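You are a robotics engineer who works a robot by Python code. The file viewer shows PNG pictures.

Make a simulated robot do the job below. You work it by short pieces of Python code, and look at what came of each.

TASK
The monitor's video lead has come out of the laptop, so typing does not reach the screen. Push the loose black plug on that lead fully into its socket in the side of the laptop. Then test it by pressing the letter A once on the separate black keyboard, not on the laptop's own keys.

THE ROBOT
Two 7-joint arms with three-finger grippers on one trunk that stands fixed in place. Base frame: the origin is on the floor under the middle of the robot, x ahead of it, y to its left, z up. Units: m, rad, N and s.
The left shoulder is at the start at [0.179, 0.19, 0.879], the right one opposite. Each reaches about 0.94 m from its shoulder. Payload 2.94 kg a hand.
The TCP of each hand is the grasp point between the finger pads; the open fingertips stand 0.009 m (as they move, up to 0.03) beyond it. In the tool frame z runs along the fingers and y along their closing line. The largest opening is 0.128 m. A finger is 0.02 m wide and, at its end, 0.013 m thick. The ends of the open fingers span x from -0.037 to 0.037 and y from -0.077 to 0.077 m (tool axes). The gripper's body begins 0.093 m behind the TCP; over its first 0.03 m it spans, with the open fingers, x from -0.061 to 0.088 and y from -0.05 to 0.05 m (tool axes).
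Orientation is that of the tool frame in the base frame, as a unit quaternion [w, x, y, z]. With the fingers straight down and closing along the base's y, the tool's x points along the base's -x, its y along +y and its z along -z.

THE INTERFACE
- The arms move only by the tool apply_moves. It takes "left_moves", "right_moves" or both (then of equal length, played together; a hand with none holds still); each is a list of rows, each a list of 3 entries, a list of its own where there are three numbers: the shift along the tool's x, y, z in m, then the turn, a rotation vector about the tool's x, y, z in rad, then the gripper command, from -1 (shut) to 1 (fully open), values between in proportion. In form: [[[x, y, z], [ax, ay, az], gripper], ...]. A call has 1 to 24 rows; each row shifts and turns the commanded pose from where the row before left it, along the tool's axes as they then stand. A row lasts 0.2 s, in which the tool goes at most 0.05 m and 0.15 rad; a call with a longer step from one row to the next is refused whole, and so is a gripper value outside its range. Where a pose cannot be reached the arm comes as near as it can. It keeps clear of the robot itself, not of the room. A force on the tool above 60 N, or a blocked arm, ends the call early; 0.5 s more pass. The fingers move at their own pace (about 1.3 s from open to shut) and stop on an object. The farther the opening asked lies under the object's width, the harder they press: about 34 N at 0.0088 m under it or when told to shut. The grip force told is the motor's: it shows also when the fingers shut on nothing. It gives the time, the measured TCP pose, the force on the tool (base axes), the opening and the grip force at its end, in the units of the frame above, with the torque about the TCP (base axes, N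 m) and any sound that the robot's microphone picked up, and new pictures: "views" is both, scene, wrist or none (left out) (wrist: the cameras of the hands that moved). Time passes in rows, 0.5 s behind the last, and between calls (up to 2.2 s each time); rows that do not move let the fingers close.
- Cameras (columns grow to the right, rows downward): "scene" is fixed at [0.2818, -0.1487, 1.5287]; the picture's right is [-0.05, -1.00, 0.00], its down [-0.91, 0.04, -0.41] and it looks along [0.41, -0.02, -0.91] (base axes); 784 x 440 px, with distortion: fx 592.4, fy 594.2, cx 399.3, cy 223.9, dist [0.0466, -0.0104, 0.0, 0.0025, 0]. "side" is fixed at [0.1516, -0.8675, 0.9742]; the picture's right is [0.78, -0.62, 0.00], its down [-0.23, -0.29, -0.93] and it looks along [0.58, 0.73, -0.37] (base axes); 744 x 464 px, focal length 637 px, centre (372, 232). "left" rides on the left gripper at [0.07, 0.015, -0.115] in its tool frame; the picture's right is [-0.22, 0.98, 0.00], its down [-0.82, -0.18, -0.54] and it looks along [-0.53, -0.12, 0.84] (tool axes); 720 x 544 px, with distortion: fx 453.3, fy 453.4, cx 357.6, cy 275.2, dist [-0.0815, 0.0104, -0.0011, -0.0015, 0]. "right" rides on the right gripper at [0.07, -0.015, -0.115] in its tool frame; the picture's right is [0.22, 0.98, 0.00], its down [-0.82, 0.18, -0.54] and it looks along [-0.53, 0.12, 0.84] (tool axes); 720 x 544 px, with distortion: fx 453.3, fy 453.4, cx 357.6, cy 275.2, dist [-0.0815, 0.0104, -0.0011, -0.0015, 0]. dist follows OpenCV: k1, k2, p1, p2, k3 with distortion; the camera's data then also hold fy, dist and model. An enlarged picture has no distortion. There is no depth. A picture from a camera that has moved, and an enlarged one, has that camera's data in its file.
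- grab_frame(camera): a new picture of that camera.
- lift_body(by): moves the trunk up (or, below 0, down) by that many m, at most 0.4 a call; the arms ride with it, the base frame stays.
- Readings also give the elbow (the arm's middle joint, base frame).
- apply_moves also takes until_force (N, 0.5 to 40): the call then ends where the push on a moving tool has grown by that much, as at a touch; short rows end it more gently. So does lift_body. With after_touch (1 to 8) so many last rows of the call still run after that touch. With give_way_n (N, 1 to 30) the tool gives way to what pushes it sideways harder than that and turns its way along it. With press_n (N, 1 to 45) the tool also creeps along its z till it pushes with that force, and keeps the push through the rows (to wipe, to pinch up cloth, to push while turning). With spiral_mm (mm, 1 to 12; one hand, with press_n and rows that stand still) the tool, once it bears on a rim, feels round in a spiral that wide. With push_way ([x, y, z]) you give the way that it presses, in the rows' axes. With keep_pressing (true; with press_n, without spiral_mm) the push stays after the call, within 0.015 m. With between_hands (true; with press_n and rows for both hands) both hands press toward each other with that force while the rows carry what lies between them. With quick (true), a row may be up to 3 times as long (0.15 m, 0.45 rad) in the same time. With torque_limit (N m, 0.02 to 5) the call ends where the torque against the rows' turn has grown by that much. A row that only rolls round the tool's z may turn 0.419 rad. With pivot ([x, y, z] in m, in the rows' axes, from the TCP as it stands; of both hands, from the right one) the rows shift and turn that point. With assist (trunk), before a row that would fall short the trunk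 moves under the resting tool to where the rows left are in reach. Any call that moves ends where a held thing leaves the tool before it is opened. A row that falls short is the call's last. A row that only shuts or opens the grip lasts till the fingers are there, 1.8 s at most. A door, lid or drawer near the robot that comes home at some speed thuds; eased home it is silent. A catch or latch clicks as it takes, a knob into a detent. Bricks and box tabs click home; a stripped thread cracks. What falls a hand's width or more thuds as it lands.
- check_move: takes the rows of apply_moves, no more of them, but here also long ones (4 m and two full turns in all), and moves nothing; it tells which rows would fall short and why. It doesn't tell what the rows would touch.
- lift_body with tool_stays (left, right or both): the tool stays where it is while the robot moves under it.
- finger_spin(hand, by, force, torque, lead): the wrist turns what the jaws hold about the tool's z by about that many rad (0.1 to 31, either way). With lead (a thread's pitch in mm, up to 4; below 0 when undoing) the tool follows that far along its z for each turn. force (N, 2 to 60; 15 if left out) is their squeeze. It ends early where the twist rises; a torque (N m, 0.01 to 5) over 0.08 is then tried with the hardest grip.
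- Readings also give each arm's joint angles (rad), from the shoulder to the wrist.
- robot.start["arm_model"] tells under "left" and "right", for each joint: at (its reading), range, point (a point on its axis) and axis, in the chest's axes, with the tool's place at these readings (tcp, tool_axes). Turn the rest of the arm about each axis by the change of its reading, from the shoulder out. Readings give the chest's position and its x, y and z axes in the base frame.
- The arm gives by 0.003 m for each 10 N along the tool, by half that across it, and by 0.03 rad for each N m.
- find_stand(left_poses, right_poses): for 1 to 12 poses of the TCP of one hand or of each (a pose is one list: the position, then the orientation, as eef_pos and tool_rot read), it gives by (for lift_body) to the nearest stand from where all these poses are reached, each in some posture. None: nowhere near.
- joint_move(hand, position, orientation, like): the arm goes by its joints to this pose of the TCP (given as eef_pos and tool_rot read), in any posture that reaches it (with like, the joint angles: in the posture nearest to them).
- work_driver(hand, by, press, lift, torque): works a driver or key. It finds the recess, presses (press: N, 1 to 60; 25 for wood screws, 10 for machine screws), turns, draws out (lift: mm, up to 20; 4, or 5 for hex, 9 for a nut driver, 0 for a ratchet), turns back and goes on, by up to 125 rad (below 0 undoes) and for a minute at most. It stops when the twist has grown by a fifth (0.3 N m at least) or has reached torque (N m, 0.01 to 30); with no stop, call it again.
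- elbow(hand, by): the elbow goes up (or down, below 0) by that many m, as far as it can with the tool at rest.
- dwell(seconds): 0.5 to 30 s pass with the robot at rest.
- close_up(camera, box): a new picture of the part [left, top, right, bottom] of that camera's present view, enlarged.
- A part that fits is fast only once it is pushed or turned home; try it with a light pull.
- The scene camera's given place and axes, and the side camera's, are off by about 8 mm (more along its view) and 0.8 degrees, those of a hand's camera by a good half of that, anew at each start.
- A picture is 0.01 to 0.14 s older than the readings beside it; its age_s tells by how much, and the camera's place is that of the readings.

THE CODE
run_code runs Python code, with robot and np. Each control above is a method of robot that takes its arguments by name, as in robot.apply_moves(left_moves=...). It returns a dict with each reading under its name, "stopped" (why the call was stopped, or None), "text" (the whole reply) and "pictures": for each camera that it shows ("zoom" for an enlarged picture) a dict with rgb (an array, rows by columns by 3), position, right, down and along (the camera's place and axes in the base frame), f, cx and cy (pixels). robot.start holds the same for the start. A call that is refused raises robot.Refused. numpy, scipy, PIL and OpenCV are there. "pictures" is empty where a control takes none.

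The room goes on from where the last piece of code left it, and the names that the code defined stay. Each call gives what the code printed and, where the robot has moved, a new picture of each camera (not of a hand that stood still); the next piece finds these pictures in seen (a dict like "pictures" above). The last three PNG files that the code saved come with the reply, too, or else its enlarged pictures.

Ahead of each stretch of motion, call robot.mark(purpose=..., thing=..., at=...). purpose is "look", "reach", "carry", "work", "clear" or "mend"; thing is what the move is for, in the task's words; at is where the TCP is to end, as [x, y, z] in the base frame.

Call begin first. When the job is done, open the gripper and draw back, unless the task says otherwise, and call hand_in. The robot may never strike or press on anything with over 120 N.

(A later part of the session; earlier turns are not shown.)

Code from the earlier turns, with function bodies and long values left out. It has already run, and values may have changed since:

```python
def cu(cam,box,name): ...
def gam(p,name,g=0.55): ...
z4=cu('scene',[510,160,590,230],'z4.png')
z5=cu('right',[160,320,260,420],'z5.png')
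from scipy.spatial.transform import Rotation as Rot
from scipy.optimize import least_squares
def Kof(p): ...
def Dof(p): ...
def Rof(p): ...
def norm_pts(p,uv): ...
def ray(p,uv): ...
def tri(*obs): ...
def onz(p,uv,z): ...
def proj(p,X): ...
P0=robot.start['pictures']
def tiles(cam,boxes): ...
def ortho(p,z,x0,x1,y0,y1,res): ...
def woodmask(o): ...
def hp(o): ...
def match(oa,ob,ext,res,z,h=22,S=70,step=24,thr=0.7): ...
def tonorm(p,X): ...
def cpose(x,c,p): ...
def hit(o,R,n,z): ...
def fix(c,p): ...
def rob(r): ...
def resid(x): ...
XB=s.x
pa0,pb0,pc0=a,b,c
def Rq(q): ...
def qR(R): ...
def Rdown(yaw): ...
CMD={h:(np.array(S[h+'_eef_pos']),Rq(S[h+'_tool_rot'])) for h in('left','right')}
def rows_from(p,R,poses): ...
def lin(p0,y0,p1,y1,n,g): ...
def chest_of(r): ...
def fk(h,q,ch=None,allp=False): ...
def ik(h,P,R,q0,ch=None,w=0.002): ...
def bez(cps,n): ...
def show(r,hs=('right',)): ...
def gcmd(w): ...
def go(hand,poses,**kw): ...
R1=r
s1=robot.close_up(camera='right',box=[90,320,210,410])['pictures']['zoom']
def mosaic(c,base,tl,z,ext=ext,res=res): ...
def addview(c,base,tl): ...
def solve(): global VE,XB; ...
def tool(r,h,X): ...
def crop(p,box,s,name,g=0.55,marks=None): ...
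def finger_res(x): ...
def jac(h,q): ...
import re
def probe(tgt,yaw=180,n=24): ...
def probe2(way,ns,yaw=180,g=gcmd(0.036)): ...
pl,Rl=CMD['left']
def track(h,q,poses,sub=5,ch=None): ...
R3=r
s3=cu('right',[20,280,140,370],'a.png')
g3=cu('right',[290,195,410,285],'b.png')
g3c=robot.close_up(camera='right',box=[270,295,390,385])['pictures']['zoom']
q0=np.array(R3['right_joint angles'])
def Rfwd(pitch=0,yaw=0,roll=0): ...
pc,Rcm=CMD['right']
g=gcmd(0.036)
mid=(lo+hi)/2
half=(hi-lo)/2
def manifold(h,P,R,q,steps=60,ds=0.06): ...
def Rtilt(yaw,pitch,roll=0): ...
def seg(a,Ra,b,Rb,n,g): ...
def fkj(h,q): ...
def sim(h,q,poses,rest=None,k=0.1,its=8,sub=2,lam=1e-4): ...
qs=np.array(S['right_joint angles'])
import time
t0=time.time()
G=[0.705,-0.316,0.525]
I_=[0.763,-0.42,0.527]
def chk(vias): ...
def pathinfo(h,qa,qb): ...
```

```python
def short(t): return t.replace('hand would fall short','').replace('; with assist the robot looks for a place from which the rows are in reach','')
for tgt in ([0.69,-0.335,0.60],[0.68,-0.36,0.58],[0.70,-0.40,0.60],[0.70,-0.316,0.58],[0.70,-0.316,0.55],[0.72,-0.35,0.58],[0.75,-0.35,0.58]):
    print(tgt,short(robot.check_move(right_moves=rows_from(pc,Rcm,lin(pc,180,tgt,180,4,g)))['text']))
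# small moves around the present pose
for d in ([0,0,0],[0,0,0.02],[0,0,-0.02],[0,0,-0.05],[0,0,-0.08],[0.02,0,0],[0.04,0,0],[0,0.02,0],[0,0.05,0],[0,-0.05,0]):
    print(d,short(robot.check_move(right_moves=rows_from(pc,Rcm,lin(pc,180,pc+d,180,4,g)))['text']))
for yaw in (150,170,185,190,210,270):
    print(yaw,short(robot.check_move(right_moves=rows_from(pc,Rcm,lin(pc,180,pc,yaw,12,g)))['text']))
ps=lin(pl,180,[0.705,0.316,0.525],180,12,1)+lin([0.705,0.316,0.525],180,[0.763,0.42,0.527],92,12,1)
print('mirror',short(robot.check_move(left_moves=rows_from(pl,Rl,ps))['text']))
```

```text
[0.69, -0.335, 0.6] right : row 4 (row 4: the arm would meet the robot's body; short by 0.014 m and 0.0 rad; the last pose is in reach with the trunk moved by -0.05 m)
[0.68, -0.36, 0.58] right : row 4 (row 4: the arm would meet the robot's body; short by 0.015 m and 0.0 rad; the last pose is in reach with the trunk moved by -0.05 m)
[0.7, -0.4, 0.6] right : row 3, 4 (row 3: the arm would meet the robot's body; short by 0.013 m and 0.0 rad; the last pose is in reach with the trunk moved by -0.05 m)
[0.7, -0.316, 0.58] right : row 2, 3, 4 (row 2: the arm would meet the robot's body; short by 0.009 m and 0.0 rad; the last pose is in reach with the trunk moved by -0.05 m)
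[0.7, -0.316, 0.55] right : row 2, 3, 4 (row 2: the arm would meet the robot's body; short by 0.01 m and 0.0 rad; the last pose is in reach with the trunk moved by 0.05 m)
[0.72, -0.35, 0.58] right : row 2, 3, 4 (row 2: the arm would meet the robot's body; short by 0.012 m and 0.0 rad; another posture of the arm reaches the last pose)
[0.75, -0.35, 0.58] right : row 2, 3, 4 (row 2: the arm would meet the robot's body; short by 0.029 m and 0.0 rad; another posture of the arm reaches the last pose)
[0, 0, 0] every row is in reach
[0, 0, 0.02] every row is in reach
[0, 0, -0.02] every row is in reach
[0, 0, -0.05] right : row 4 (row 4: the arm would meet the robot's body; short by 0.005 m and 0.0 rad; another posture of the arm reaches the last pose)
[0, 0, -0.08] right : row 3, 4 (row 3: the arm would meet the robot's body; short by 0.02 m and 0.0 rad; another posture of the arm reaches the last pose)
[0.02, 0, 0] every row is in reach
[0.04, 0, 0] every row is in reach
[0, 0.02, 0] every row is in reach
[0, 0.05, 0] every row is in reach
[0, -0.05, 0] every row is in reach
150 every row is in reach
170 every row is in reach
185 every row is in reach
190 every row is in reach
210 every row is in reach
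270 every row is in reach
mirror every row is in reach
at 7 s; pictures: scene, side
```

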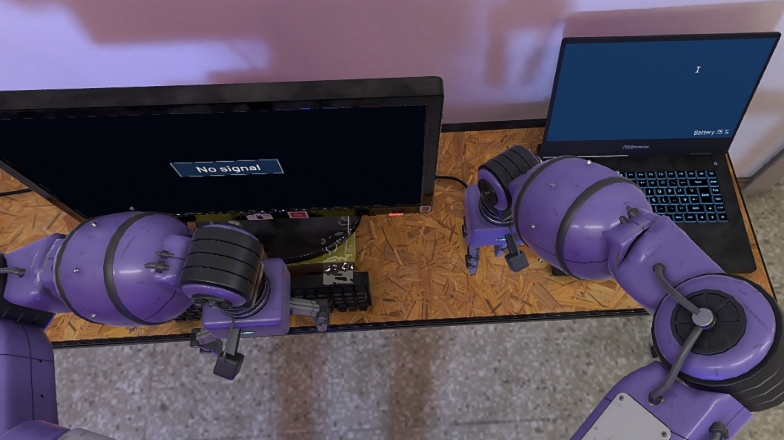

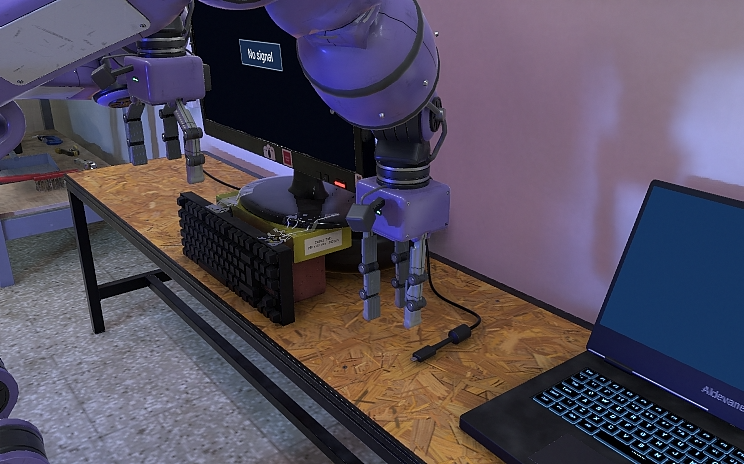

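```python
robot.mark(purpose='reach',thing='loose black plug',at=[0.705,-0.316,0.525])
cands=[]
for tgt in ([0.705,-0.32,0.565],[0.71,-0.32,0.58],[0.72,-0.32,0.58],[0.71,-0.34,0.58],[0.72,-0.35,0.58],[0.73,-0.34,0.59]):
    t=short(robot.check_move(right_moves=rows_from(pc,Rcm,lin(pc,180,tgt,180,4,g)))['text']);print(tgt,t[-50:])
    if 'another posture' in t: cands.append(tgt)
done=False
for tgt in cands:
    for lk in ([1.6,1.3,-0.7,1.5,1.35,-1.6,0.55],[2.1,1.4,-1.5,1.5,1.65,-1.3,0.55]):
        q1,e=ik('right',np.array(tgt),Rdown(180),np.array(lk));info=pathinfo('right',q0,q1)
        if float(info.split()[3])<0.555: continue
        try:
            r=robot.joint_move(hand='right',position=list(tgt),orientation=[0.0,0.0,1.0,0.0],like=q1.round(3).tolist())
            done=True;print(tgt,q1);print(r['text']);CMD['right']=(np.array(tgt),Rdown(180));break
        except robot.Refused as ex: print(tgt,q1.round(2),info,ex)
    if done:break
```

```text
[0.705, -0.32, 0.565]  another posture of the arm reaches the last pose)
[0.71, -0.32, 0.58]  another posture of the arm reaches the last pose)
[0.72, -0.32, 0.58]  another posture of the arm reaches the last pose)
[0.71, -0.34, 0.58]  pose is in reach with the trunk moved by -0.05 m)
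[0.72, -0.35, 0.58]  another posture of the arm reaches the last pose)
[0.73, -0.34, 0.59]  another posture of the arm reaches the last pose)
[0.705, -0.32, 0.565] [ 1.57  1.3  -0.71  1.52  1.36 -1.61  0.55] dev 0.190 zmin 0.557 ymax -0.320 wristymax -0.320 it found no way there; nothing moved
[0.71, -0.32, 0.58] [ 1.6   1.3  -0.71  1.51  1.37 -1.64  0.54] dev 0.191 zmin 0.569 ymax -0.320 wristymax -0.320 it found no way there; nothing moved
[0.72, -0.32, 0.58] [ 1.62  1.28 -0.72  1.47  1.36 -1.64  0.52] dev 0.197 zmin 0.567 ymax -0.320 wristymax -0.320 it found no way there; nothing moved
[0.72, -0.35, 0.58] [ 1.6   1.32 -0.7   1.43  1.37 -1.62  0.45] dev 0.202 zmin 0.571 ymax -0.323 wristymax -0.323 it found no way there; nothing moved
[0.72, -0.35, 0.58] [ 2.1   1.45 -1.49  1.44  1.68 -1.31  0.47] dev 0.200 zmin 0.555 ymax -0.323 wristymax -0.323 it found no way there; nothing moved
[0.73, -0.34, 0.59] [ 1.65  1.29 -0.71  1.4   1.36 -1.65  0.46] dev 0.207 zmin 0.576 ymax -0.323 wristymax -0.323 it found no way there; nothing moved
[0.73, -0.34, 0.59] [ 2.12  1.42 -1.49  1.41  1.69 -1.34  0.47] dev 0.203 zmin 0.558 ymax -0.323 wristymax -0.323 it found no way there; nothing moved
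at 7 s; pictures: scene, side
```

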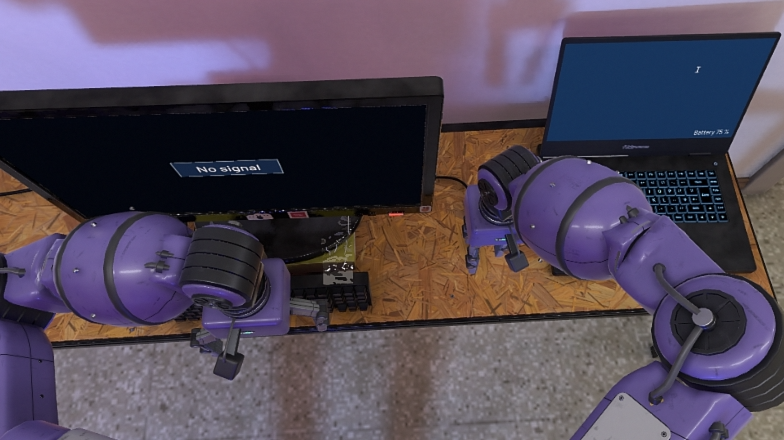

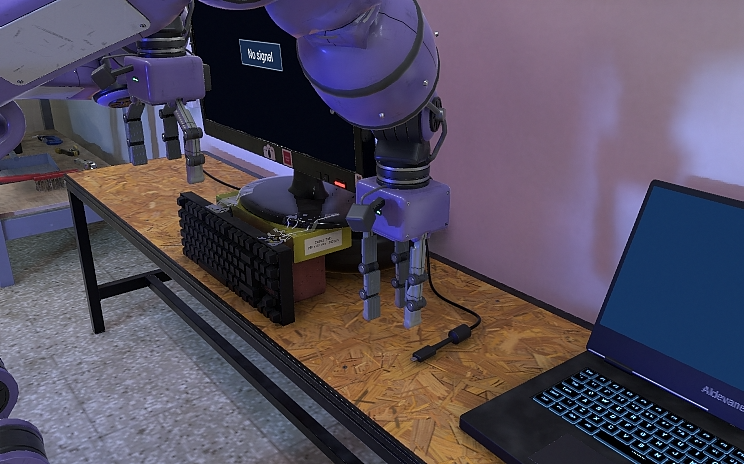

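```python
robot.mark(purpose='reach',thing='loose black plug',at=[0.705,-0.316,0.525])
for tgt in ([0.71,-0.32,0.58],[0.72,-0.32,0.58],[0.72,-0.35,0.58],[0.73,-0.34,0.59]):
    try:
        r=robot.joint_move(hand='right',position=list(tgt),orientation=[0.0,0.0,1.0,0.0])
        print(tgt);print(r['text']);CMD['right']=(np.array(tgt),Rdown(180));break
    except robot.Refused as ex: print(tgt,ex)
pc,Rcm=CMD['right']
ps=lin(pc,180,G,180,4,g)+lin(G,180,I_,268,11,g)
print(short(robot.check_move(right_moves=rows_from(pc,Rcm,ps))['text']))
```

```text
[0.71, -0.32, 0.58] it found no way there; nothing moved
[0.72, -0.32, 0.58] it found no way there; nothing moved
[0.72, -0.35, 0.58] it found no way there; nothing moved
[0.73, -0.34, 0.59] it found no way there; nothing moved
right : row 2, 3, 4, 5, 7, 9, 14 (row 2: the arm would meet the robot's body; short by 0.026 m and 0.0 rad; another posture of the arm reaches the last pose)
at 7 s; pictures: scene, side
```

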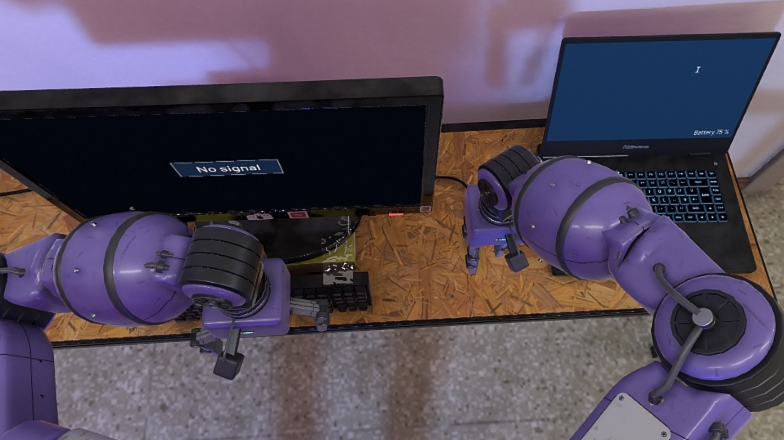

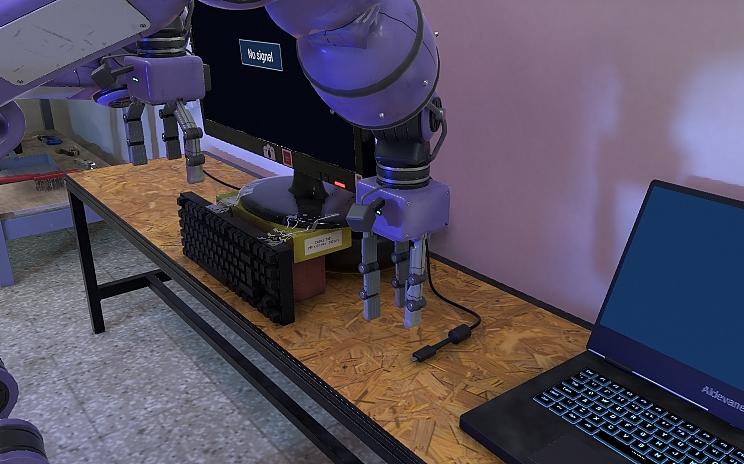

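```python
k1=cu('side',[160,185,284,262],'a.png');gam(k1,'a.png',0.45)
k2=cu('side',[200,240,330,330],'b.png');gam(k2,'b.png',0.45)
k3=cu('left',[170,170,430,370],'c.png');gam(k3,'c.png',0.45)
```

```text
at 7 s; pictures: a.png, b.png, c.png
```

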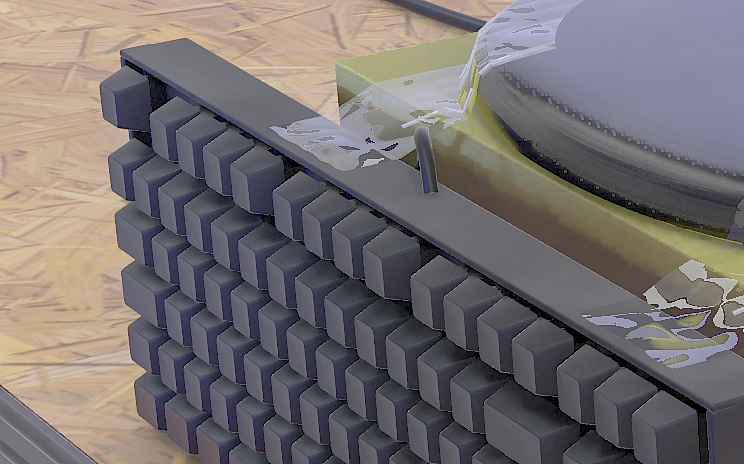

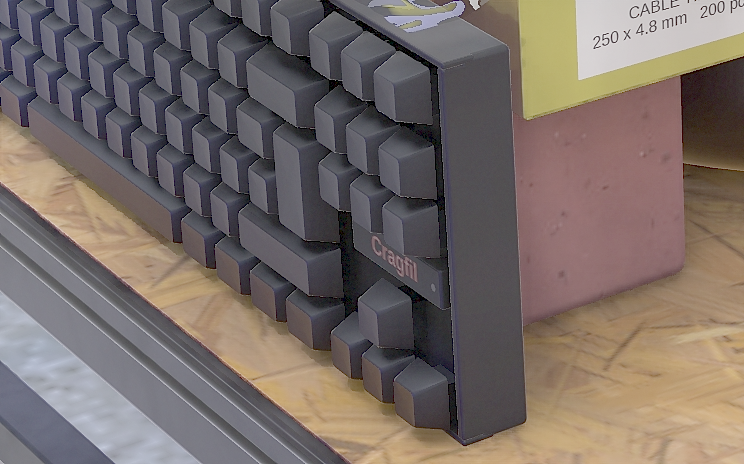

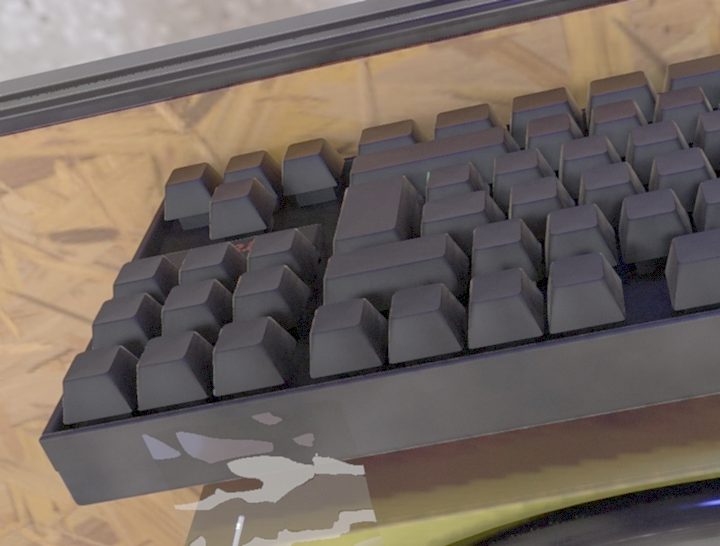

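```python
KOBS=[('side',k1,[((0.5,0),(108,103)),((2.5,0),(158,133)),((5.5,0),(240,185)),((7,0),(283,212)),((10,0),(373,268)),((11.5,0),(421,299)),((14.5,0),(521,362)),((15.75,0),(568,392)),((17.75,0),(647,440)),((0.5,1),(116,175)),((0.75,2),(127,236)),((0.875,3),(138,293)),((0.625,4),(140,346)),((0.625,5),(147,400)),((2.25,3),(175,320))]),
('side',k2,[((17.75,0),(385,93)),((17.75,1),(390,168)),((17.75,2),(394,228)),((17.75,5),(405,400)),((16.75,4),(370,320)),((15.75,5),(341,349))]),
('left',k3,[((17.75,0),(95,359)),((14.5,0),(338,312)),((11.5,0),(577,265)),((17.75,5),(187,173)),((15.75,5),(305,150))])]
def key(k,u,row,du=0,dv=0):
    v=row+(k[7] if row>0 else 0)
    return k[:3]+Rot.from_rotvec(k[3:6]).apply([0,-u*k[6]-du,-v*k[6]-dv])
def kres(k):
    return np.concatenate([(proj(fix(c,p),[key(k,*a) for a,b in L])-np.array([b for a,b in L])).ravel() for c,p,L in KOBS])
s=least_squares(kres,[0.56,0.22,0.6,0,0,0,0.019,0.25],x_scale=0.01);KB=s.x;print(KB,np.abs(s.fun).max(),s.fun.std());Akey=key(KB,2.25,3);print('A',Akey)
CH=chest_of(R3)
ql=np.array(R3['left_joint angles'])
for pitch in (0,20,35,50):
  for yaw in (0,-20):
    for roll in (0,180):
        R=Rfwd(pitch,yaw,roll);P=Akey-R@np.array([0,-0.07 ,0.009])-np.array([0.03,0,0])
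        q,e=ik('left',P,R,ql)
        print(pitch,yaw,roll,P.round(3),q.round(2),round(e,3),robot.find_stand(left_poses=[P.tolist()+qR(R)])['text'],short(robot.check_move(left_moves=rows_from(pl,Rl,seg(pl,Rl,P,R,8,1)))['text']))
```

```text
[ 0.5644  0.2237  0.6039  0.0013 -0.0059  0.0001  0.0187  0.2386] 2.92367087738603 1.148970367041446
A [0.5647 0.1816 0.5432]
0 0 0 [0.526 0.252 0.543] [ 1.35  1.39 -1.85  2.28 -1.13 -1.75  2.21] 0.0 by: 0.0 left : row 2, 3, 4, 5, 6, 7, 8 (row 2: joint 4, 6 at its end (1 is at the shoulder); short by 0.013 m and 0.07 rad; another posture of the arm reaches the last pose)
0 0 180 [0.526 0.112 0.543] [ 0.15 -0.13 -0.15  2.23  1.66  0.07  1.26] 0.0 by: 0.0 left : row 1, 2, 3, 4, 5, 6, 7, 8 (row 1: the arm would meet the robot's body; short by 0.02 m and 0.297 rad; another posture of the arm reaches the last pose)
0 -20 0 [0.55  0.25  0.543] [ 1.34  1.56 -1.79  2.16 -1.39 -1.34  2.47] 0.0 by: 0.0 left : row 2, 3, 4, 5, 6, 7, 8 (row 2: joint 4, 6 at its end (1 is at the shoulder); short by 0.012 m and 0.07 rad; another posture of the arm reaches the last pose)
0 -20 180 [0.502 0.119 0.543] [ 0.14  0.36 -0.16  2.27  1.46  0.03  1.84] 0.0 by: 0.0 every row is in reach
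20 0 0 [0.526 0.252 0.546] [ 1.16  1.57 -1.47  2.5  -0.74 -1.42  2.05] 0.0 by: 0.0 left : row 3, 4, 5, 6, 7, 8 (row 3: joint 4, 6 at its end (1 is at the shoulder); short by 0.038 m and 0.14 rad; another posture of the arm reaches the last pose)
20 0 180 [0.526 0.112 0.546] [ 0.18 -0.4  -0.09  2.44 -0.05 -0.61  2.75] 0.0 by: 0.0 left : row 1, 2, 3, 4, 5, 6, 7, 8 (row 1: the arm would meet the robot's body; short by 0.017 m and 0.262 rad; another posture of the arm reaches the last pose)
20 -20 0 [0.551 0.25  0.546] [ 1.15  1.76 -1.41  2.37 -1.   -0.93  2.27] 0.0 by: 0.0 left : row 3, 4, 5, 6, 7, 8 (row 3: joint 4, 6 at its end (1 is at the shoulder); short by 0.034 m and 0.157 rad; another posture of the arm reaches the last pose)
20 -20 180 [0.503 0.119 0.546] [ 0.25 -0.4   0.26  2.5   0.69 -0.99  2.17] 0.0 by: 0.0 left : row 4, 5, 6, 7, 8 (row 4: joint 4 at its end (1 is at the shoulder); short by 0.008 m and 0.105 rad; another posture of the arm reaches the last pose)
35 0 0 [0.527 0.252 0.548] [ 0.29  0.86 -0.01  2.51  0.01 -1.06  0.85] 0.012 by: 0.0 left : row 3, 4, 5, 6, 7, 8 (row 3: joint 4, 6 at its end (1 is at the shoulder); short by 0.019 m and 0.07 rad; another posture of the arm reaches the last pose)
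35 0 180 [0.527 0.112 0.548] [ 0.38 -0.4  -0.07  2.51 -0.28 -1.08  2.88] 0.006 by: 0.1 left : row 1, 2, 3, 4, 5, 6, 7, 8 (row 1: the arm would meet the robot's body; short by 0.013 m and 0.192 rad; the last pose is in reach with the trunk moved by 0.05 m)
35 -20 0 [0.552 0.25  0.548] [ 0.22  1.09  0.13  2.41  0.44 -0.71  0.58] 0.0 by: 0.0 left : row 3, 4, 5, 6, 7, 8 (row 3: joint 4, 6 at its end (1 is at the shoulder); short by 0.01 m and 0.035 rad; another posture of the arm reaches the last pose)
35 -20 180 [0.504 0.118 0.548] [ 0.37  0.16  0.01  2.51  0.26 -1.1   2.99] 0.027 by: 0.1 left : row 4, 5, 6, 7, 8 (row 4: joint 4 at its end (1 is at the shoulder); short by 0.004 m and 0.07 rad; another posture of the arm reaches the last pose)
50 0 0 [0.529 0.252 0.55 ] [ 0.48  1.09 -0.01  2.51  0.42 -1.36  0.92] 0.011 by: 0.0 left : row 4, 5, 6, 7, 8 (row 4: joint 4, 6 at its end (1 is at the shoulder); short by 0.027 m and 0.07 rad; another posture of the arm reaches the last pose)
50 0 180 [0.529 0.112 0.55 ] [ 0.67 -0.27 -0.03  2.51 -0.38 -1.62  3.  ] 0.007 by: 0.1 left : row 2, 3, 4, 5, 6, 7, 8 (row 2: the arm would meet the robot's body; short by 0.029 m and 0.419 rad; another posture of the arm reaches the last pose)
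50 -20 0 [0.553 0.249 0.55 ] [ 0.4   1.2   0.12  2.41  0.72 -1.05  0.56] 0.0 by: 0.0 left : row 5, 6, 7, 8 (row 5: joint 4, 6 at its end (1 is at the shoulder); short by 0.039 m and 0.105 rad; another posture of the arm reaches the last pose)
50 -20 180 [0.505 0.118 0.55 ] [ 0.66  0.1   0.06  2.51  0.17 -1.69  3.  ] 0.03 by: 0.1 left : row 5, 6, 7, 8 (row 5: joint 4, 6 at its end (1 is at the shoulder); short by 0.016 m and 0.244 rad; another posture of the arm reaches the last pose)
at 7 s; pictures: scene, side
```

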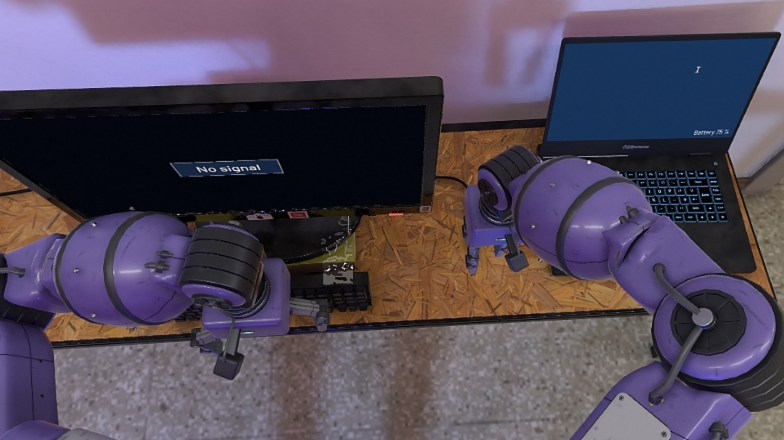

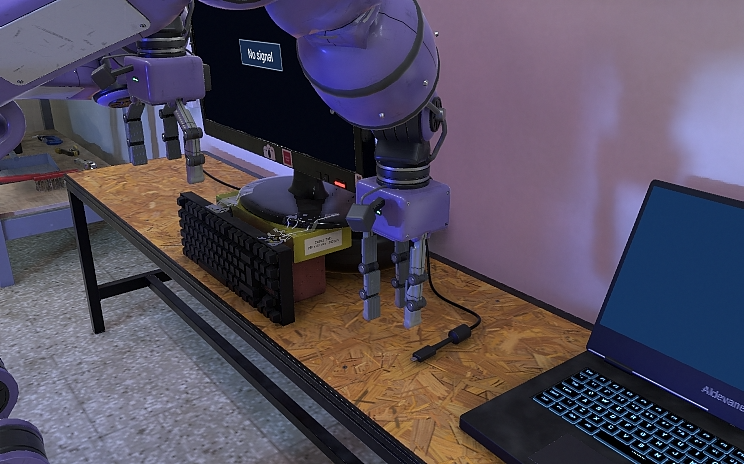

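```python
robot.mark(purpose='reach',thing='loose black plug',at=[0.705,-0.316,0.525])
r=robot.lift_body(by=-0.05,tool_stays='right');print(r['text']);R4=r
pc,Rcm=CMD['right']
ps=lin(pc,180,G,180,4,g)+lin(G,180,I_,268,11,g)
print(short(robot.check_move(right_moves=rows_from(pc,Rcm,ps))['text']))
```

```text
clock: 8.6
left_eef_pos: [0.488, 0.0097, 0.678]
left_tool_rot: [0.001, 0.0, 1.0, 0.0]
left_wrist_force: [0.2, -0.2, 0.0]
left_torque: [-0.01, 0.03, 0.0]
left_opening: 0.1279
left_gripper_force: 0.1
left_joint angles: [2.059, 0.88, -0.799, 2.26, 1.688, -1.993, 1.82]
left_elbow: [0.5336, 0.3141, 0.7781]
right_eef_pos: [0.636, -0.3235, 0.602]
right_tool_rot: [0.002, -0.001, 1.0, 0.0]
right_wrist_force: [0.9, 0.4, 0.4]
right_torque: [0.02, -0.02, 0.05]
right_opening: 0.0354
right_gripper_force: 0.1
right_joint angles: [0.019, 2.285, 0.532, 1.77, 1.995, -1.115, 0.559]
right_elbow: [0.3601, -0.4633, 0.9726]
trunk travel left (down, up): [-0.047, 0.5]
chest position: [0.1457, -0.0003, 0.8371]
chest axes: [[0.6785, 0.0, -0.7346], [0.0, 1.0, 0.0], [0.7346, 0.0, 0.6785]]
right : row 4, 5, 6, 9, 11 (row 4: the arm would meet the robot's body; short by 0.026 m and 0.0 rad; another posture of the arm reaches the last pose)
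at 9 s; pictures: scene, left, side
```

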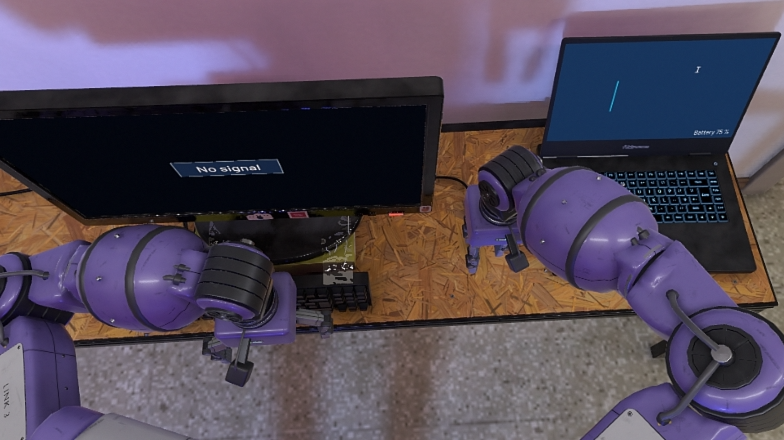

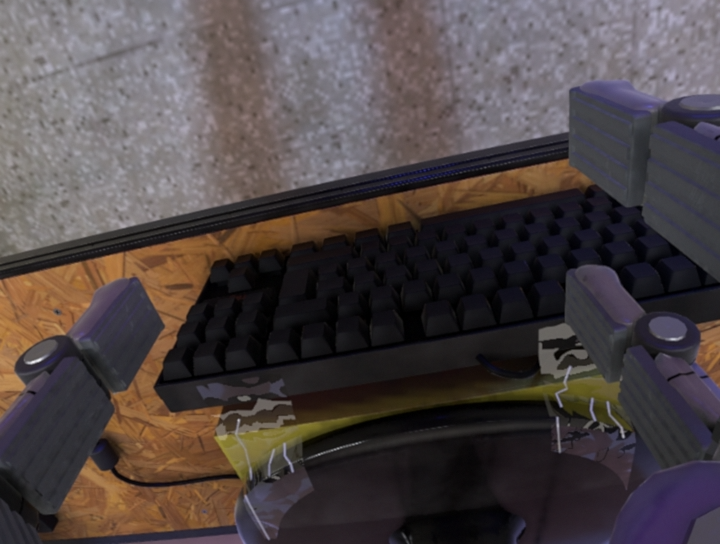

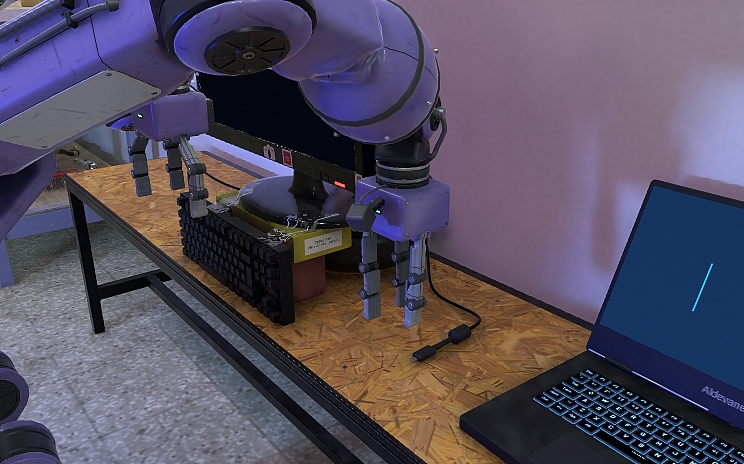

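```python
P4=dict(seen);fs=fix('scene',P4['scene'])
print(tri((fix('scene',P0['scene']),(432,213)),(fix('side',P0['side']),(366,195)),(fix('right',P0['right']),(412,512))))
for uv in [(430,213),(300,219),(200,222),(85,226)]: print(onz(fs,uv,0.712))
print('left elbow front',onz(fs,(15,253),0.82),'ball front',onz(fs,(140,224),0.86))
print(proj(fs,R4['left_elbow']))
a=cu('scene',[0,170,240,340],'a.png');gam(a,'a.png')
TL4=tiles('left',[[0,220,280,430],[0,330,280,540],[230,130,510,340],[440,180,720,400]])
```

```text
(array([ 0.6514, -0.2279,  0.7124]), [0.0012, 0.0018, 0.0011])
[ 0.6504 -0.225   0.712 ]
[ 0.652  -0.0283  0.712 ]
[0.6558 0.1215 0.712 ]
[0.6592 0.2908 0.712 ]
left elbow front [0.5763 0.3122 0.82  ] ball front [0.5887 0.1432 0.86  ]
[[ 26.0935 295.468 ]]
at 9 s; pictures: a.png
```

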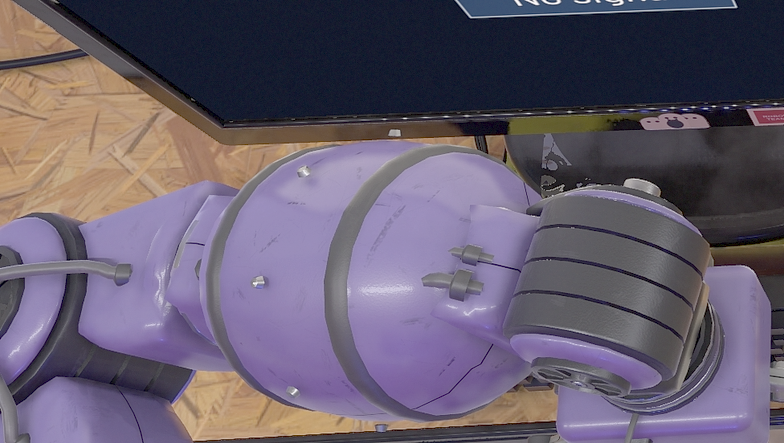

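```python
robot.mark(purpose='reach',thing='loose black plug',at=[0.705,-0.316,0.525])
r=robot.lift_body(by=-0.045,tool_stays='right');print(r['text']);R5=r
pc,Rcm=CMD['right']
ps=lin(pc,180,G,180,4,g)+lin(G,180,I_,268,11,g)
print(short(robot.check_move(right_moves=rows_from(pc,Rcm,ps))['text']))
```

```text
clock: 9.9
left_eef_pos: [0.4874, 0.0097, 0.634]
left_tool_rot: [0.0, 0.0, 1.0, 0.0]
left_wrist_force: [0.2, 0.8, 0.5]
left_torque: [0.0, 0.04, -0.01]
left_opening: 0.1279
left_gripper_force: 0.1
left_joint angles: [2.051, 0.888, -0.833, 2.288, 1.663, -1.963, 1.833]
left_elbow: [0.54, 0.3169, 0.7419]
right_eef_pos: [0.6358, -0.3236, 0.6024]
right_tool_rot: [0.001, -0.001, 1.0, 0.0]
right_wrist_force: [0.0, 0.2, -0.2]
right_torque: [0.03, -0.01, -0.03]
right_opening: 0.0354
right_gripper_force: 0.1
right_joint angles: [0.115, 2.239, 0.541, 1.792, 1.986, -1.215, 0.574]
right_elbow: [0.3476, -0.4747, 0.9427]
trunk travel left (down, up): [-0.002, 0.545]
chest position: [0.1529, -0.0, 0.806]
chest axes: [[0.6742, 0.0, -0.7386], [0.0, 1.0, 0.0], [0.7386, 0.0, 0.6742]]
right : row 5, 6, 9, 11, 14, 15 (row 5: the arm would meet the robot's body; short by 0.01 m and 0.14 rad; another posture of the arm reaches the last pose)
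at 10 s; pictures: scene, left, side
```

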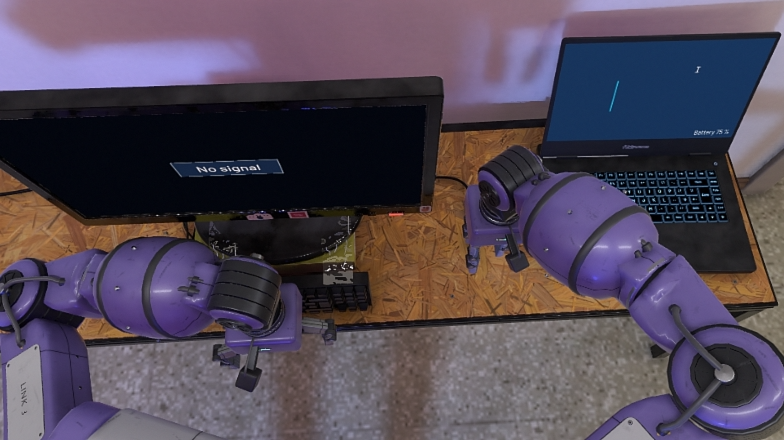

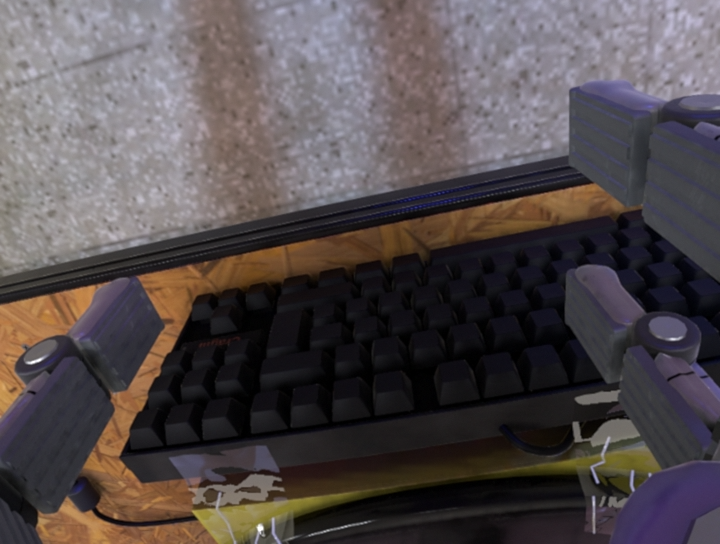

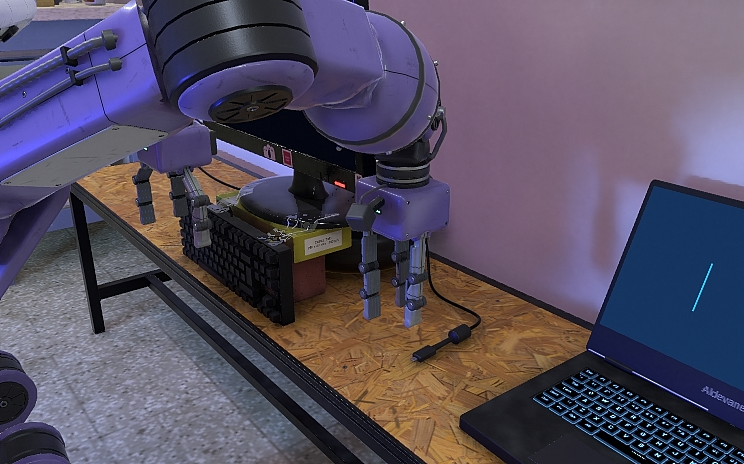

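```python
P5=dict(seen);CH=chest_of(R5);q0=np.array(R5['right_joint angles'])
robot.mark(purpose='reach',thing='loose black plug',at=[0.705,-0.316,0.525])
done=False
for tgt in ([0.705,-0.32,0.575],[0.69,-0.335,0.60],[0.72,-0.35,0.58],[0.73,-0.36,0.61],[0.68,-0.40,0.62]):
    t=short(robot.check_move(right_moves=rows_from(pc,Rcm,lin(pc,180,tgt,180,4,g)))['text']);print(tgt,t[-50:])
    for lk in ([1.7,1.3,-0.7,1.6,1.35,-1.7,0.55],[2.2,1.4,-1.5,1.6,1.65,-1.4,0.55]):
        q1,e=ik('right',np.array(tgt),Rdown(180),np.array(lk));info=pathinfo('right',q0,q1)
        if float(info.split()[3])<0.555: continue
        try:
            r=robot.joint_move(hand='right',position=list(tgt),orientation=[0.0,0.0,1.0,0.0],like=q1.round(3).tolist())
            done=True;print(tgt,q1);print(r['text']);CMD['right']=(np.array(tgt),Rdown(180));break
        except robot.Refused as ex: print('  ',q1.round(2),info,ex)
    if done:break
pc,Rcm=CMD['right']
ps=lin(pc,180,G,180,4,g)+lin(G,180,I_,268,11,g)
print(short(robot.check_move(right_moves=rows_from(pc,Rcm,ps))['text']))
```

```text
[0.705, -0.32, 0.575] every row is in reach
   [ 1.68  1.42 -0.64  1.64  1.47 -1.75  0.61] dev 0.119 zmin 0.566 ymax -0.320 wristymax -0.320 it found no way there; nothing moved
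[0.69, -0.335, 0.6] every row is in reach
   [ 1.68  1.48 -0.61  1.68  1.52 -1.77  0.6 ] dev 0.112 zmin 0.591 ymax -0.324 wristymax -0.323 it found no way there; nothing moved
   [ 2.28  1.63 -1.44  1.7   1.72 -1.5   0.59] dev 0.112 zmin 0.578 ymax -0.324 wristymax -0.323 it found no way there; nothing moved
[0.72, -0.35, 0.58] every row is in reach
   [ 1.7   1.42 -0.64  1.54  1.46 -1.76  0.51] dev 0.128 zmin 0.572 ymax -0.324 wristymax -0.323 it found no way there; nothing moved
   [ 2.25  1.56 -1.46  1.56  1.71 -1.47  0.5 ] dev 0.123 zmin 0.557 ymax -0.324 wristymax -0.323 it found no way there; nothing moved
[0.73, -0.36, 0.61] every row is in reach
   [ 1.77  1.41 -0.63  1.48  1.46 -1.82  0.46] dev 0.130 zmin 0.594 ymax -0.324 wristymax -0.323 it found no way there; nothing moved
   [ 2.3   1.55 -1.44  1.49  1.73 -1.53  0.46] dev 0.124 zmin 0.576 ymax -0.324 wristymax -0.323 it found no way there; nothing moved
[0.68, -0.4, 0.62] every row is in reach
   [ 1.63  1.61 -0.59  1.61  1.59 -1.74  0.45] dev 0.070 zmin 0.602 ymax -0.324 wristymax -0.323 it found no way there; nothing moved
   [ 2.28  1.73 -1.43  1.63  1.75 -1.53  0.43] dev 0.077 zmin 0.602 ymax -0.324 wristymax -0.323 it found no way there; nothing moved
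right : row 5, 6, 9, 11, 14, 15 (row 5: the arm would meet the robot's body; short by 0.01 m and 0.14 rad; another posture of the arm reaches the last pose)
at 10 s; pictures: scene, side
```

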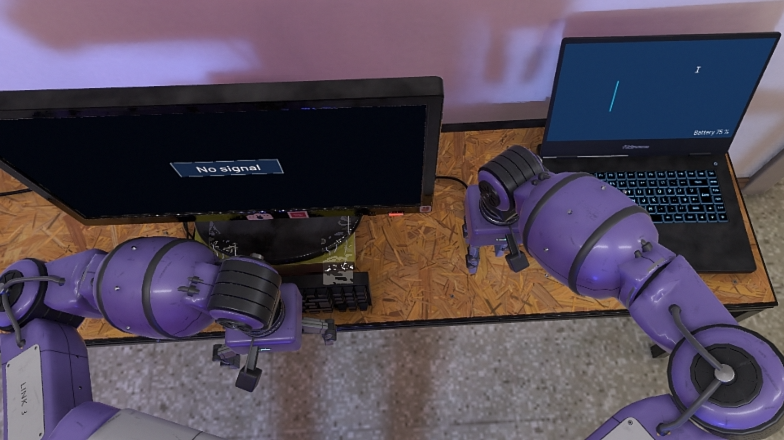

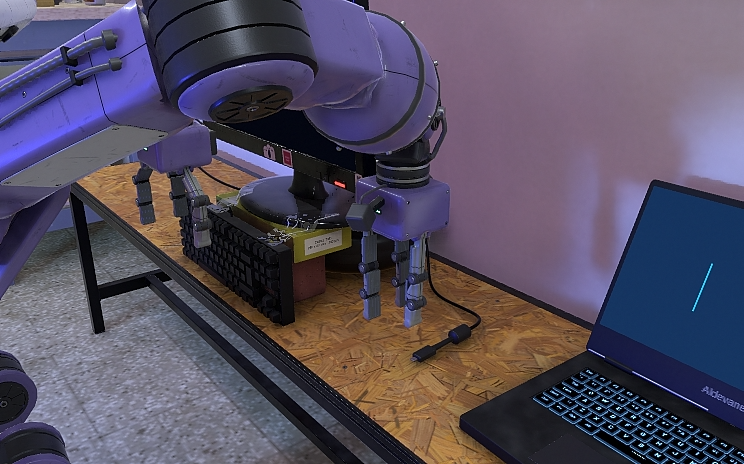

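```python
for r_ in (R1,R3,R4,R5):
    CH=chest_of(r_);q=np.array(r_['right_joint angles']);n=np.linalg.svd(jac('right',q))[2][-1];n*=np.sign(n[2])
    print(q,n.round(2),'mid',(n@(q-mid)).round(3),(n@((q-mid)/half**2)).round(3),'start',(n@(q-qs)).round(3))
for P,y in(([0.705,-0.316,0.525],180),([0.763,-0.417,0.53],268)):
    print(P)
    for q in manifold('right',np.array(P),Rdown(y),q0)[::3]:
        print(q.round(2),fk('right',q,allp=True)[2][3],'mid',round(((q-mid)**2).sum(),2))
for z in (0.53,0.56):
  for y in (-0.316,-0.37,-0.42):
    ps=lin(pc,180,[0.68,y,z],268,4,g)+lin([0.68,y,z],268,[0.78,y,z],268,20,g)
    t=short(robot.check_move(right_moves=rows_from(pc,Rcm,ps))['text'])
    bad=[int(x) for x in re.findall(r'\d+',t.split('(')[0])]
    print(y,z,[round(ps[k-1][0][0],3) for k in bad],t[t.find('('):][:50])
```

```text
[-0.211  1.92   0.955  2.063  1.745 -1.391  0.723] [-0.72  0.    0.7  -0.03 -0.03  0.   -0.  ] mid 1.387 0.27 start -0.286
[-0.194  2.379  0.552  1.695  2.035 -0.967  0.518] [-0.41 -0.28  0.67 -0.02 -0.41 -0.32  0.19] mid 0.016 -0.025 start -1.204
[ 0.019  2.285  0.532  1.77   1.995 -1.115  0.559] [-0.46 -0.27  0.7  -0.03 -0.33 -0.31  0.15] mid 0.212 0.012 start -1.215
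[ 0.115  2.239  0.541  1.792  1.986 -1.215  0.574] [-0.49 -0.25  0.71 -0.03 -0.29 -0.29  0.13] mid 0.33 0.037 start -1.195
[0.705, -0.316, 0.525]
[-0.16  2.57  0.43  1.5   2.3  -0.92  0.34] [ 0.4342 -0.3881  0.9509] mid 9.81
[-0.2   2.52  0.52  1.5   2.21 -0.96  0.39] [ 0.4307 -0.4012  0.94  ] mid 9.59
[-0.26  2.47  0.64  1.5   2.13 -1.01  0.43] [ 0.4269 -0.4145  0.9268] mid 9.48
[-0.33  2.43  0.76  1.49  2.05 -1.06  0.46] [ 0.4236 -0.4258  0.9133] mid 9.52
[-0.41  2.39  0.89  1.49  1.98 -1.11  0.49] [ 0.4206 -0.4351  0.9001] mid 9.7
[-0.5   2.37  1.02  1.49  1.91 -1.16  0.51] [ 0.418  -0.4427  0.8873] mid 10.01
[-0.6   2.35  1.16  1.48  1.86 -1.21  0.53] [ 0.4158 -0.4489  0.8749] mid 10.42
[-0.69  2.33  1.29  1.48  1.8  -1.25  0.54] [ 0.4137 -0.454   0.8629] mid 10.93
[-0.79  2.33  1.43  1.48  1.75 -1.29  0.55] [ 0.4119 -0.458   0.851 ] mid 11.54
[-0.89  2.32  1.56  1.48  1.7  -1.33  0.55] [ 0.4102 -0.4613  0.8392] mid 12.23
[-0.99  2.32  1.7   1.48  1.65 -1.37  0.56] [ 0.4086 -0.4639  0.8272] mid 13.0
[-1.09  2.33  1.83  1.48  1.6  -1.41  0.56] [ 0.4071 -0.4657  0.8148] mid 13.84
[0.763, -0.417, 0.53]
[-1.15  2.43  1.99  1.01  1.56 -1.5  -1.36] [ 0.4277 -0.4447  0.7935] mid 16.6
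[-1.09  2.42  1.87  1.01  1.62 -1.46 -1.36] [ 0.4286 -0.4443  0.8036] mid 15.93
[-1.01  2.41  1.73  1.01  1.7  -1.42 -1.36] [ 0.4298 -0.4431  0.8145] mid 15.25
[-0.93  2.41  1.59  1.01  1.77 -1.38 -1.37] [ 0.4313 -0.441   0.825 ] mid 14.65
[-0.85  2.41  1.45  1.01  1.84 -1.34 -1.38] [ 0.4331 -0.4382  0.8353] mid 14.14
[-0.77  2.42  1.31  1.01  1.92 -1.31 -1.39] [ 0.4351 -0.4345  0.8454] mid 13.73
[-0.7   2.43  1.17  1.01  2.   -1.27 -1.41] [ 0.4374 -0.43    0.8554] mid 13.43
[-0.63  2.45  1.04  1.02  2.08 -1.23 -1.43] [ 0.44   -0.4245  0.8653] mid 13.24
[-0.56  2.47  0.9   1.02  2.17 -1.19 -1.45] [ 0.443  -0.4178  0.8751] mid 13.19
[-0.5   2.5   0.77  1.02  2.26 -1.16 -1.48] [ 0.4465 -0.41    0.8846] mid 13.28
[-0.44  2.53  0.65  1.02  2.36 -1.12 -1.52] [ 0.4503 -0.4008  0.8938] mid 13.52
[-0.4   2.57  0.54  1.03  2.45 -1.09 -1.55] [ 0.454  -0.3918  0.9013] mid 13.87
-0.316 0.53 [np.float64(0.71), np.float64(0.715), np.float64(0.72), np.float64(0.725), np.float64(0.73), np.float64(0.735), np.float64(0.74), np.float64(0.745), np.float64(0.75), np.float64(0.755), np.float64(0.76), np.float64(0.765), np.float64(0.77), np.float64(0.775), np.float64(0.78)] (row 10: the arm would meet the robot's body; shor
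-0.37 0.53 [np.float64(0.715), np.float64(0.72), np.float64(0.725), np.float64(0.73), np.float64(0.735), np.float64(0.74), np.float64(0.745), np.float64(0.75), np.float64(0.755), np.float64(0.76), np.float64(0.765), np.float64(0.77), np.float64(0.775), np.float64(0.78)] (row 11: the arm would meet the robot's body; shor
-0.42 0.53 [np.float64(0.7), np.float64(0.72), np.float64(0.725), np.float64(0.73), np.float64(0.735), np.float64(0.74), np.float64(0.745), np.float64(0.75), np.float64(0.755), np.float64(0.76), np.float64(0.765), np.float64(0.77), np.float64(0.775), np.float64(0.78)] (row 8: the arm would meet the robot's body; short
-0.316 0.56 [np.float64(0.73), np.float64(0.735), np.float64(0.74), np.float64(0.745), np.float64(0.75), np.float64(0.755), np.float64(0.76), np.float64(0.765), np.float64(0.77), np.float64(0.775), np.float64(0.78)] (row 14: the arm would meet the robot's body; shor
-0.37 0.56 [np.float64(0.73), np.float64(0.735), np.float64(0.74), np.float64(0.745), np.float64(0.75), np.float64(0.755), np.float64(0.76), np.float64(0.765), np.float64(0.77), np.float64(0.775), np.float64(0.78)] (row 14: the arm would meet the robot's body; shor
-0.42 0.56 [np.float64(0.72), np.float64(0.735), np.float64(0.74), np.float64(0.745), np.float64(0.75), np.float64(0.755), np.float64(0.76), np.float64(0.765), np.float64(0.77), np.float64(0.775), np.float64(0.78)] (row 12: the arm would meet the robot's body; shor
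at 10 s; pictures: scene, side
```

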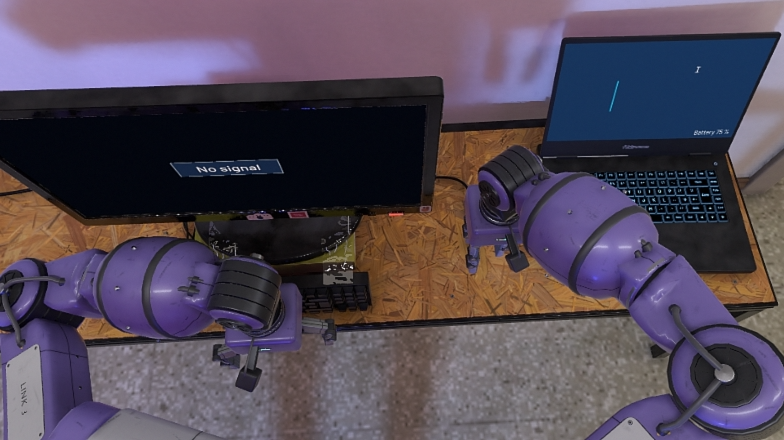

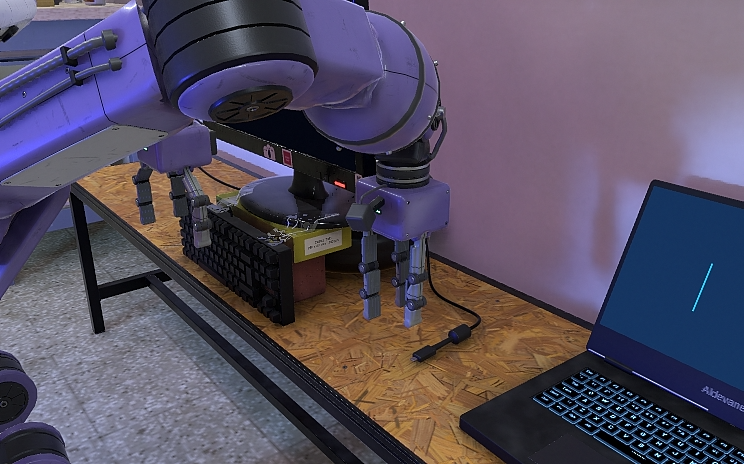

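```python
CH=chest_of(R5)
ps=lin(pc,180,G,180,4,g)+lin(G,180,I_,268,6,g)
print(track('right',q0,ps).round(2))
def fixv(c,p,i):
    q=fix(c,p);e=VE[i];R=Rot.from_rotvec(e[3:]).as_matrix()@Rof(q);q['position']=q['position']+e[:3];q['right'],q['down'],q['along']=R.T;return q
def plugmeas():
    fa,fb,fc,fg=fix('side',pa0),fixv('right',pb0,0),fix('scene',pc0),fixv('right',g3,3)
    out={}
    for n,ua,ub,uc,ug in [('tip+y',(97,360),(407,85),(381,388),(446,62)),('tip-y',(132,380),(371,82),(406,387),(353,47)),('root+y',(129,341),(403,112),(379,369),(431,137)),('root-y',(164,361),(366,108),(404,369),(338,121))]:
        X,e=tri((fa,ua),(fb,ub),(fc,uc),(fg,ug));out[n]=X;print(n,X,e)
    return out,fg
PM,fg=plugmeas();ZD=XB[24];print('desk',ZD)
for uv,h in [((268,160),.007),((481,185),.007),((216,420),.009),((418,455),.009),((318,480),.0105),((375,148),.0085)]: print(uv,onz(fg,uv,ZD+h))
gam(g3c,'a.png')
print('socket',tri((fix('scene',z4),(350,248)),(fixv('right',z5,0),(314,332)),(fixv('right',s3,3),(366,249))))
gam(s1,'b.png')
```

```text
[[ 0.02  2.3   0.55  1.73  2.02 -1.14  0.54]
 [-0.07  2.36  0.57  1.66  2.06 -1.08  0.5 ]
 [-0.16  2.42  0.59  1.58  2.1  -1.04  0.46]
 [-0.25  2.48  0.62  1.5   2.14 -1.    0.42]
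 [-0.3   2.46  0.66  1.43  2.14 -1.04  0.12]
 [-0.35  2.45  0.71  1.36  2.14 -1.07 -0.19]
 [-0.4   2.45  0.75  1.29  2.15 -1.1  -0.51]
 [-0.45  2.45  0.8   1.2   2.15 -1.12 -0.82]
 [-0.5   2.46  0.84  1.11  2.17 -1.15 -1.14]
 [-0.56  2.48  0.89  1.01  2.18 -1.19 -1.47]]
tip+y [ 0.662  -0.3152  0.4977] [0.0001, 0.0002, 0.0006, 0.0003]
tip-y [ 0.662  -0.3228  0.4981] [0.0001, 0.0004, 0.0004, 0.0001]
root+y [ 0.6682 -0.3151  0.4986] [0.0002, 0.0004, 0.0005, 0.0002]
root-y [ 0.668  -0.3228  0.499 ] [0.0003, 0.0005, 0.0005, 0.0001]
desk 0.4924521836753186
(268, 160) [ 0.6726 -0.3277  0.4995]
(481, 185) [ 0.6712 -0.31    0.4995]
(216, 420) [ 0.6969 -0.3277  0.5015]
(418, 455) [ 0.6969 -0.3099  0.5015]
(318, 480) [ 0.7002 -0.3181  0.503 ]
(375, 148) [ 0.669  -0.3194  0.501 ]
socket (array([ 0.762 , -0.4597,  0.5037]), [0.0002, 0.0001, 0.0002])
at 10 s; pictures: a.png, b.png
```

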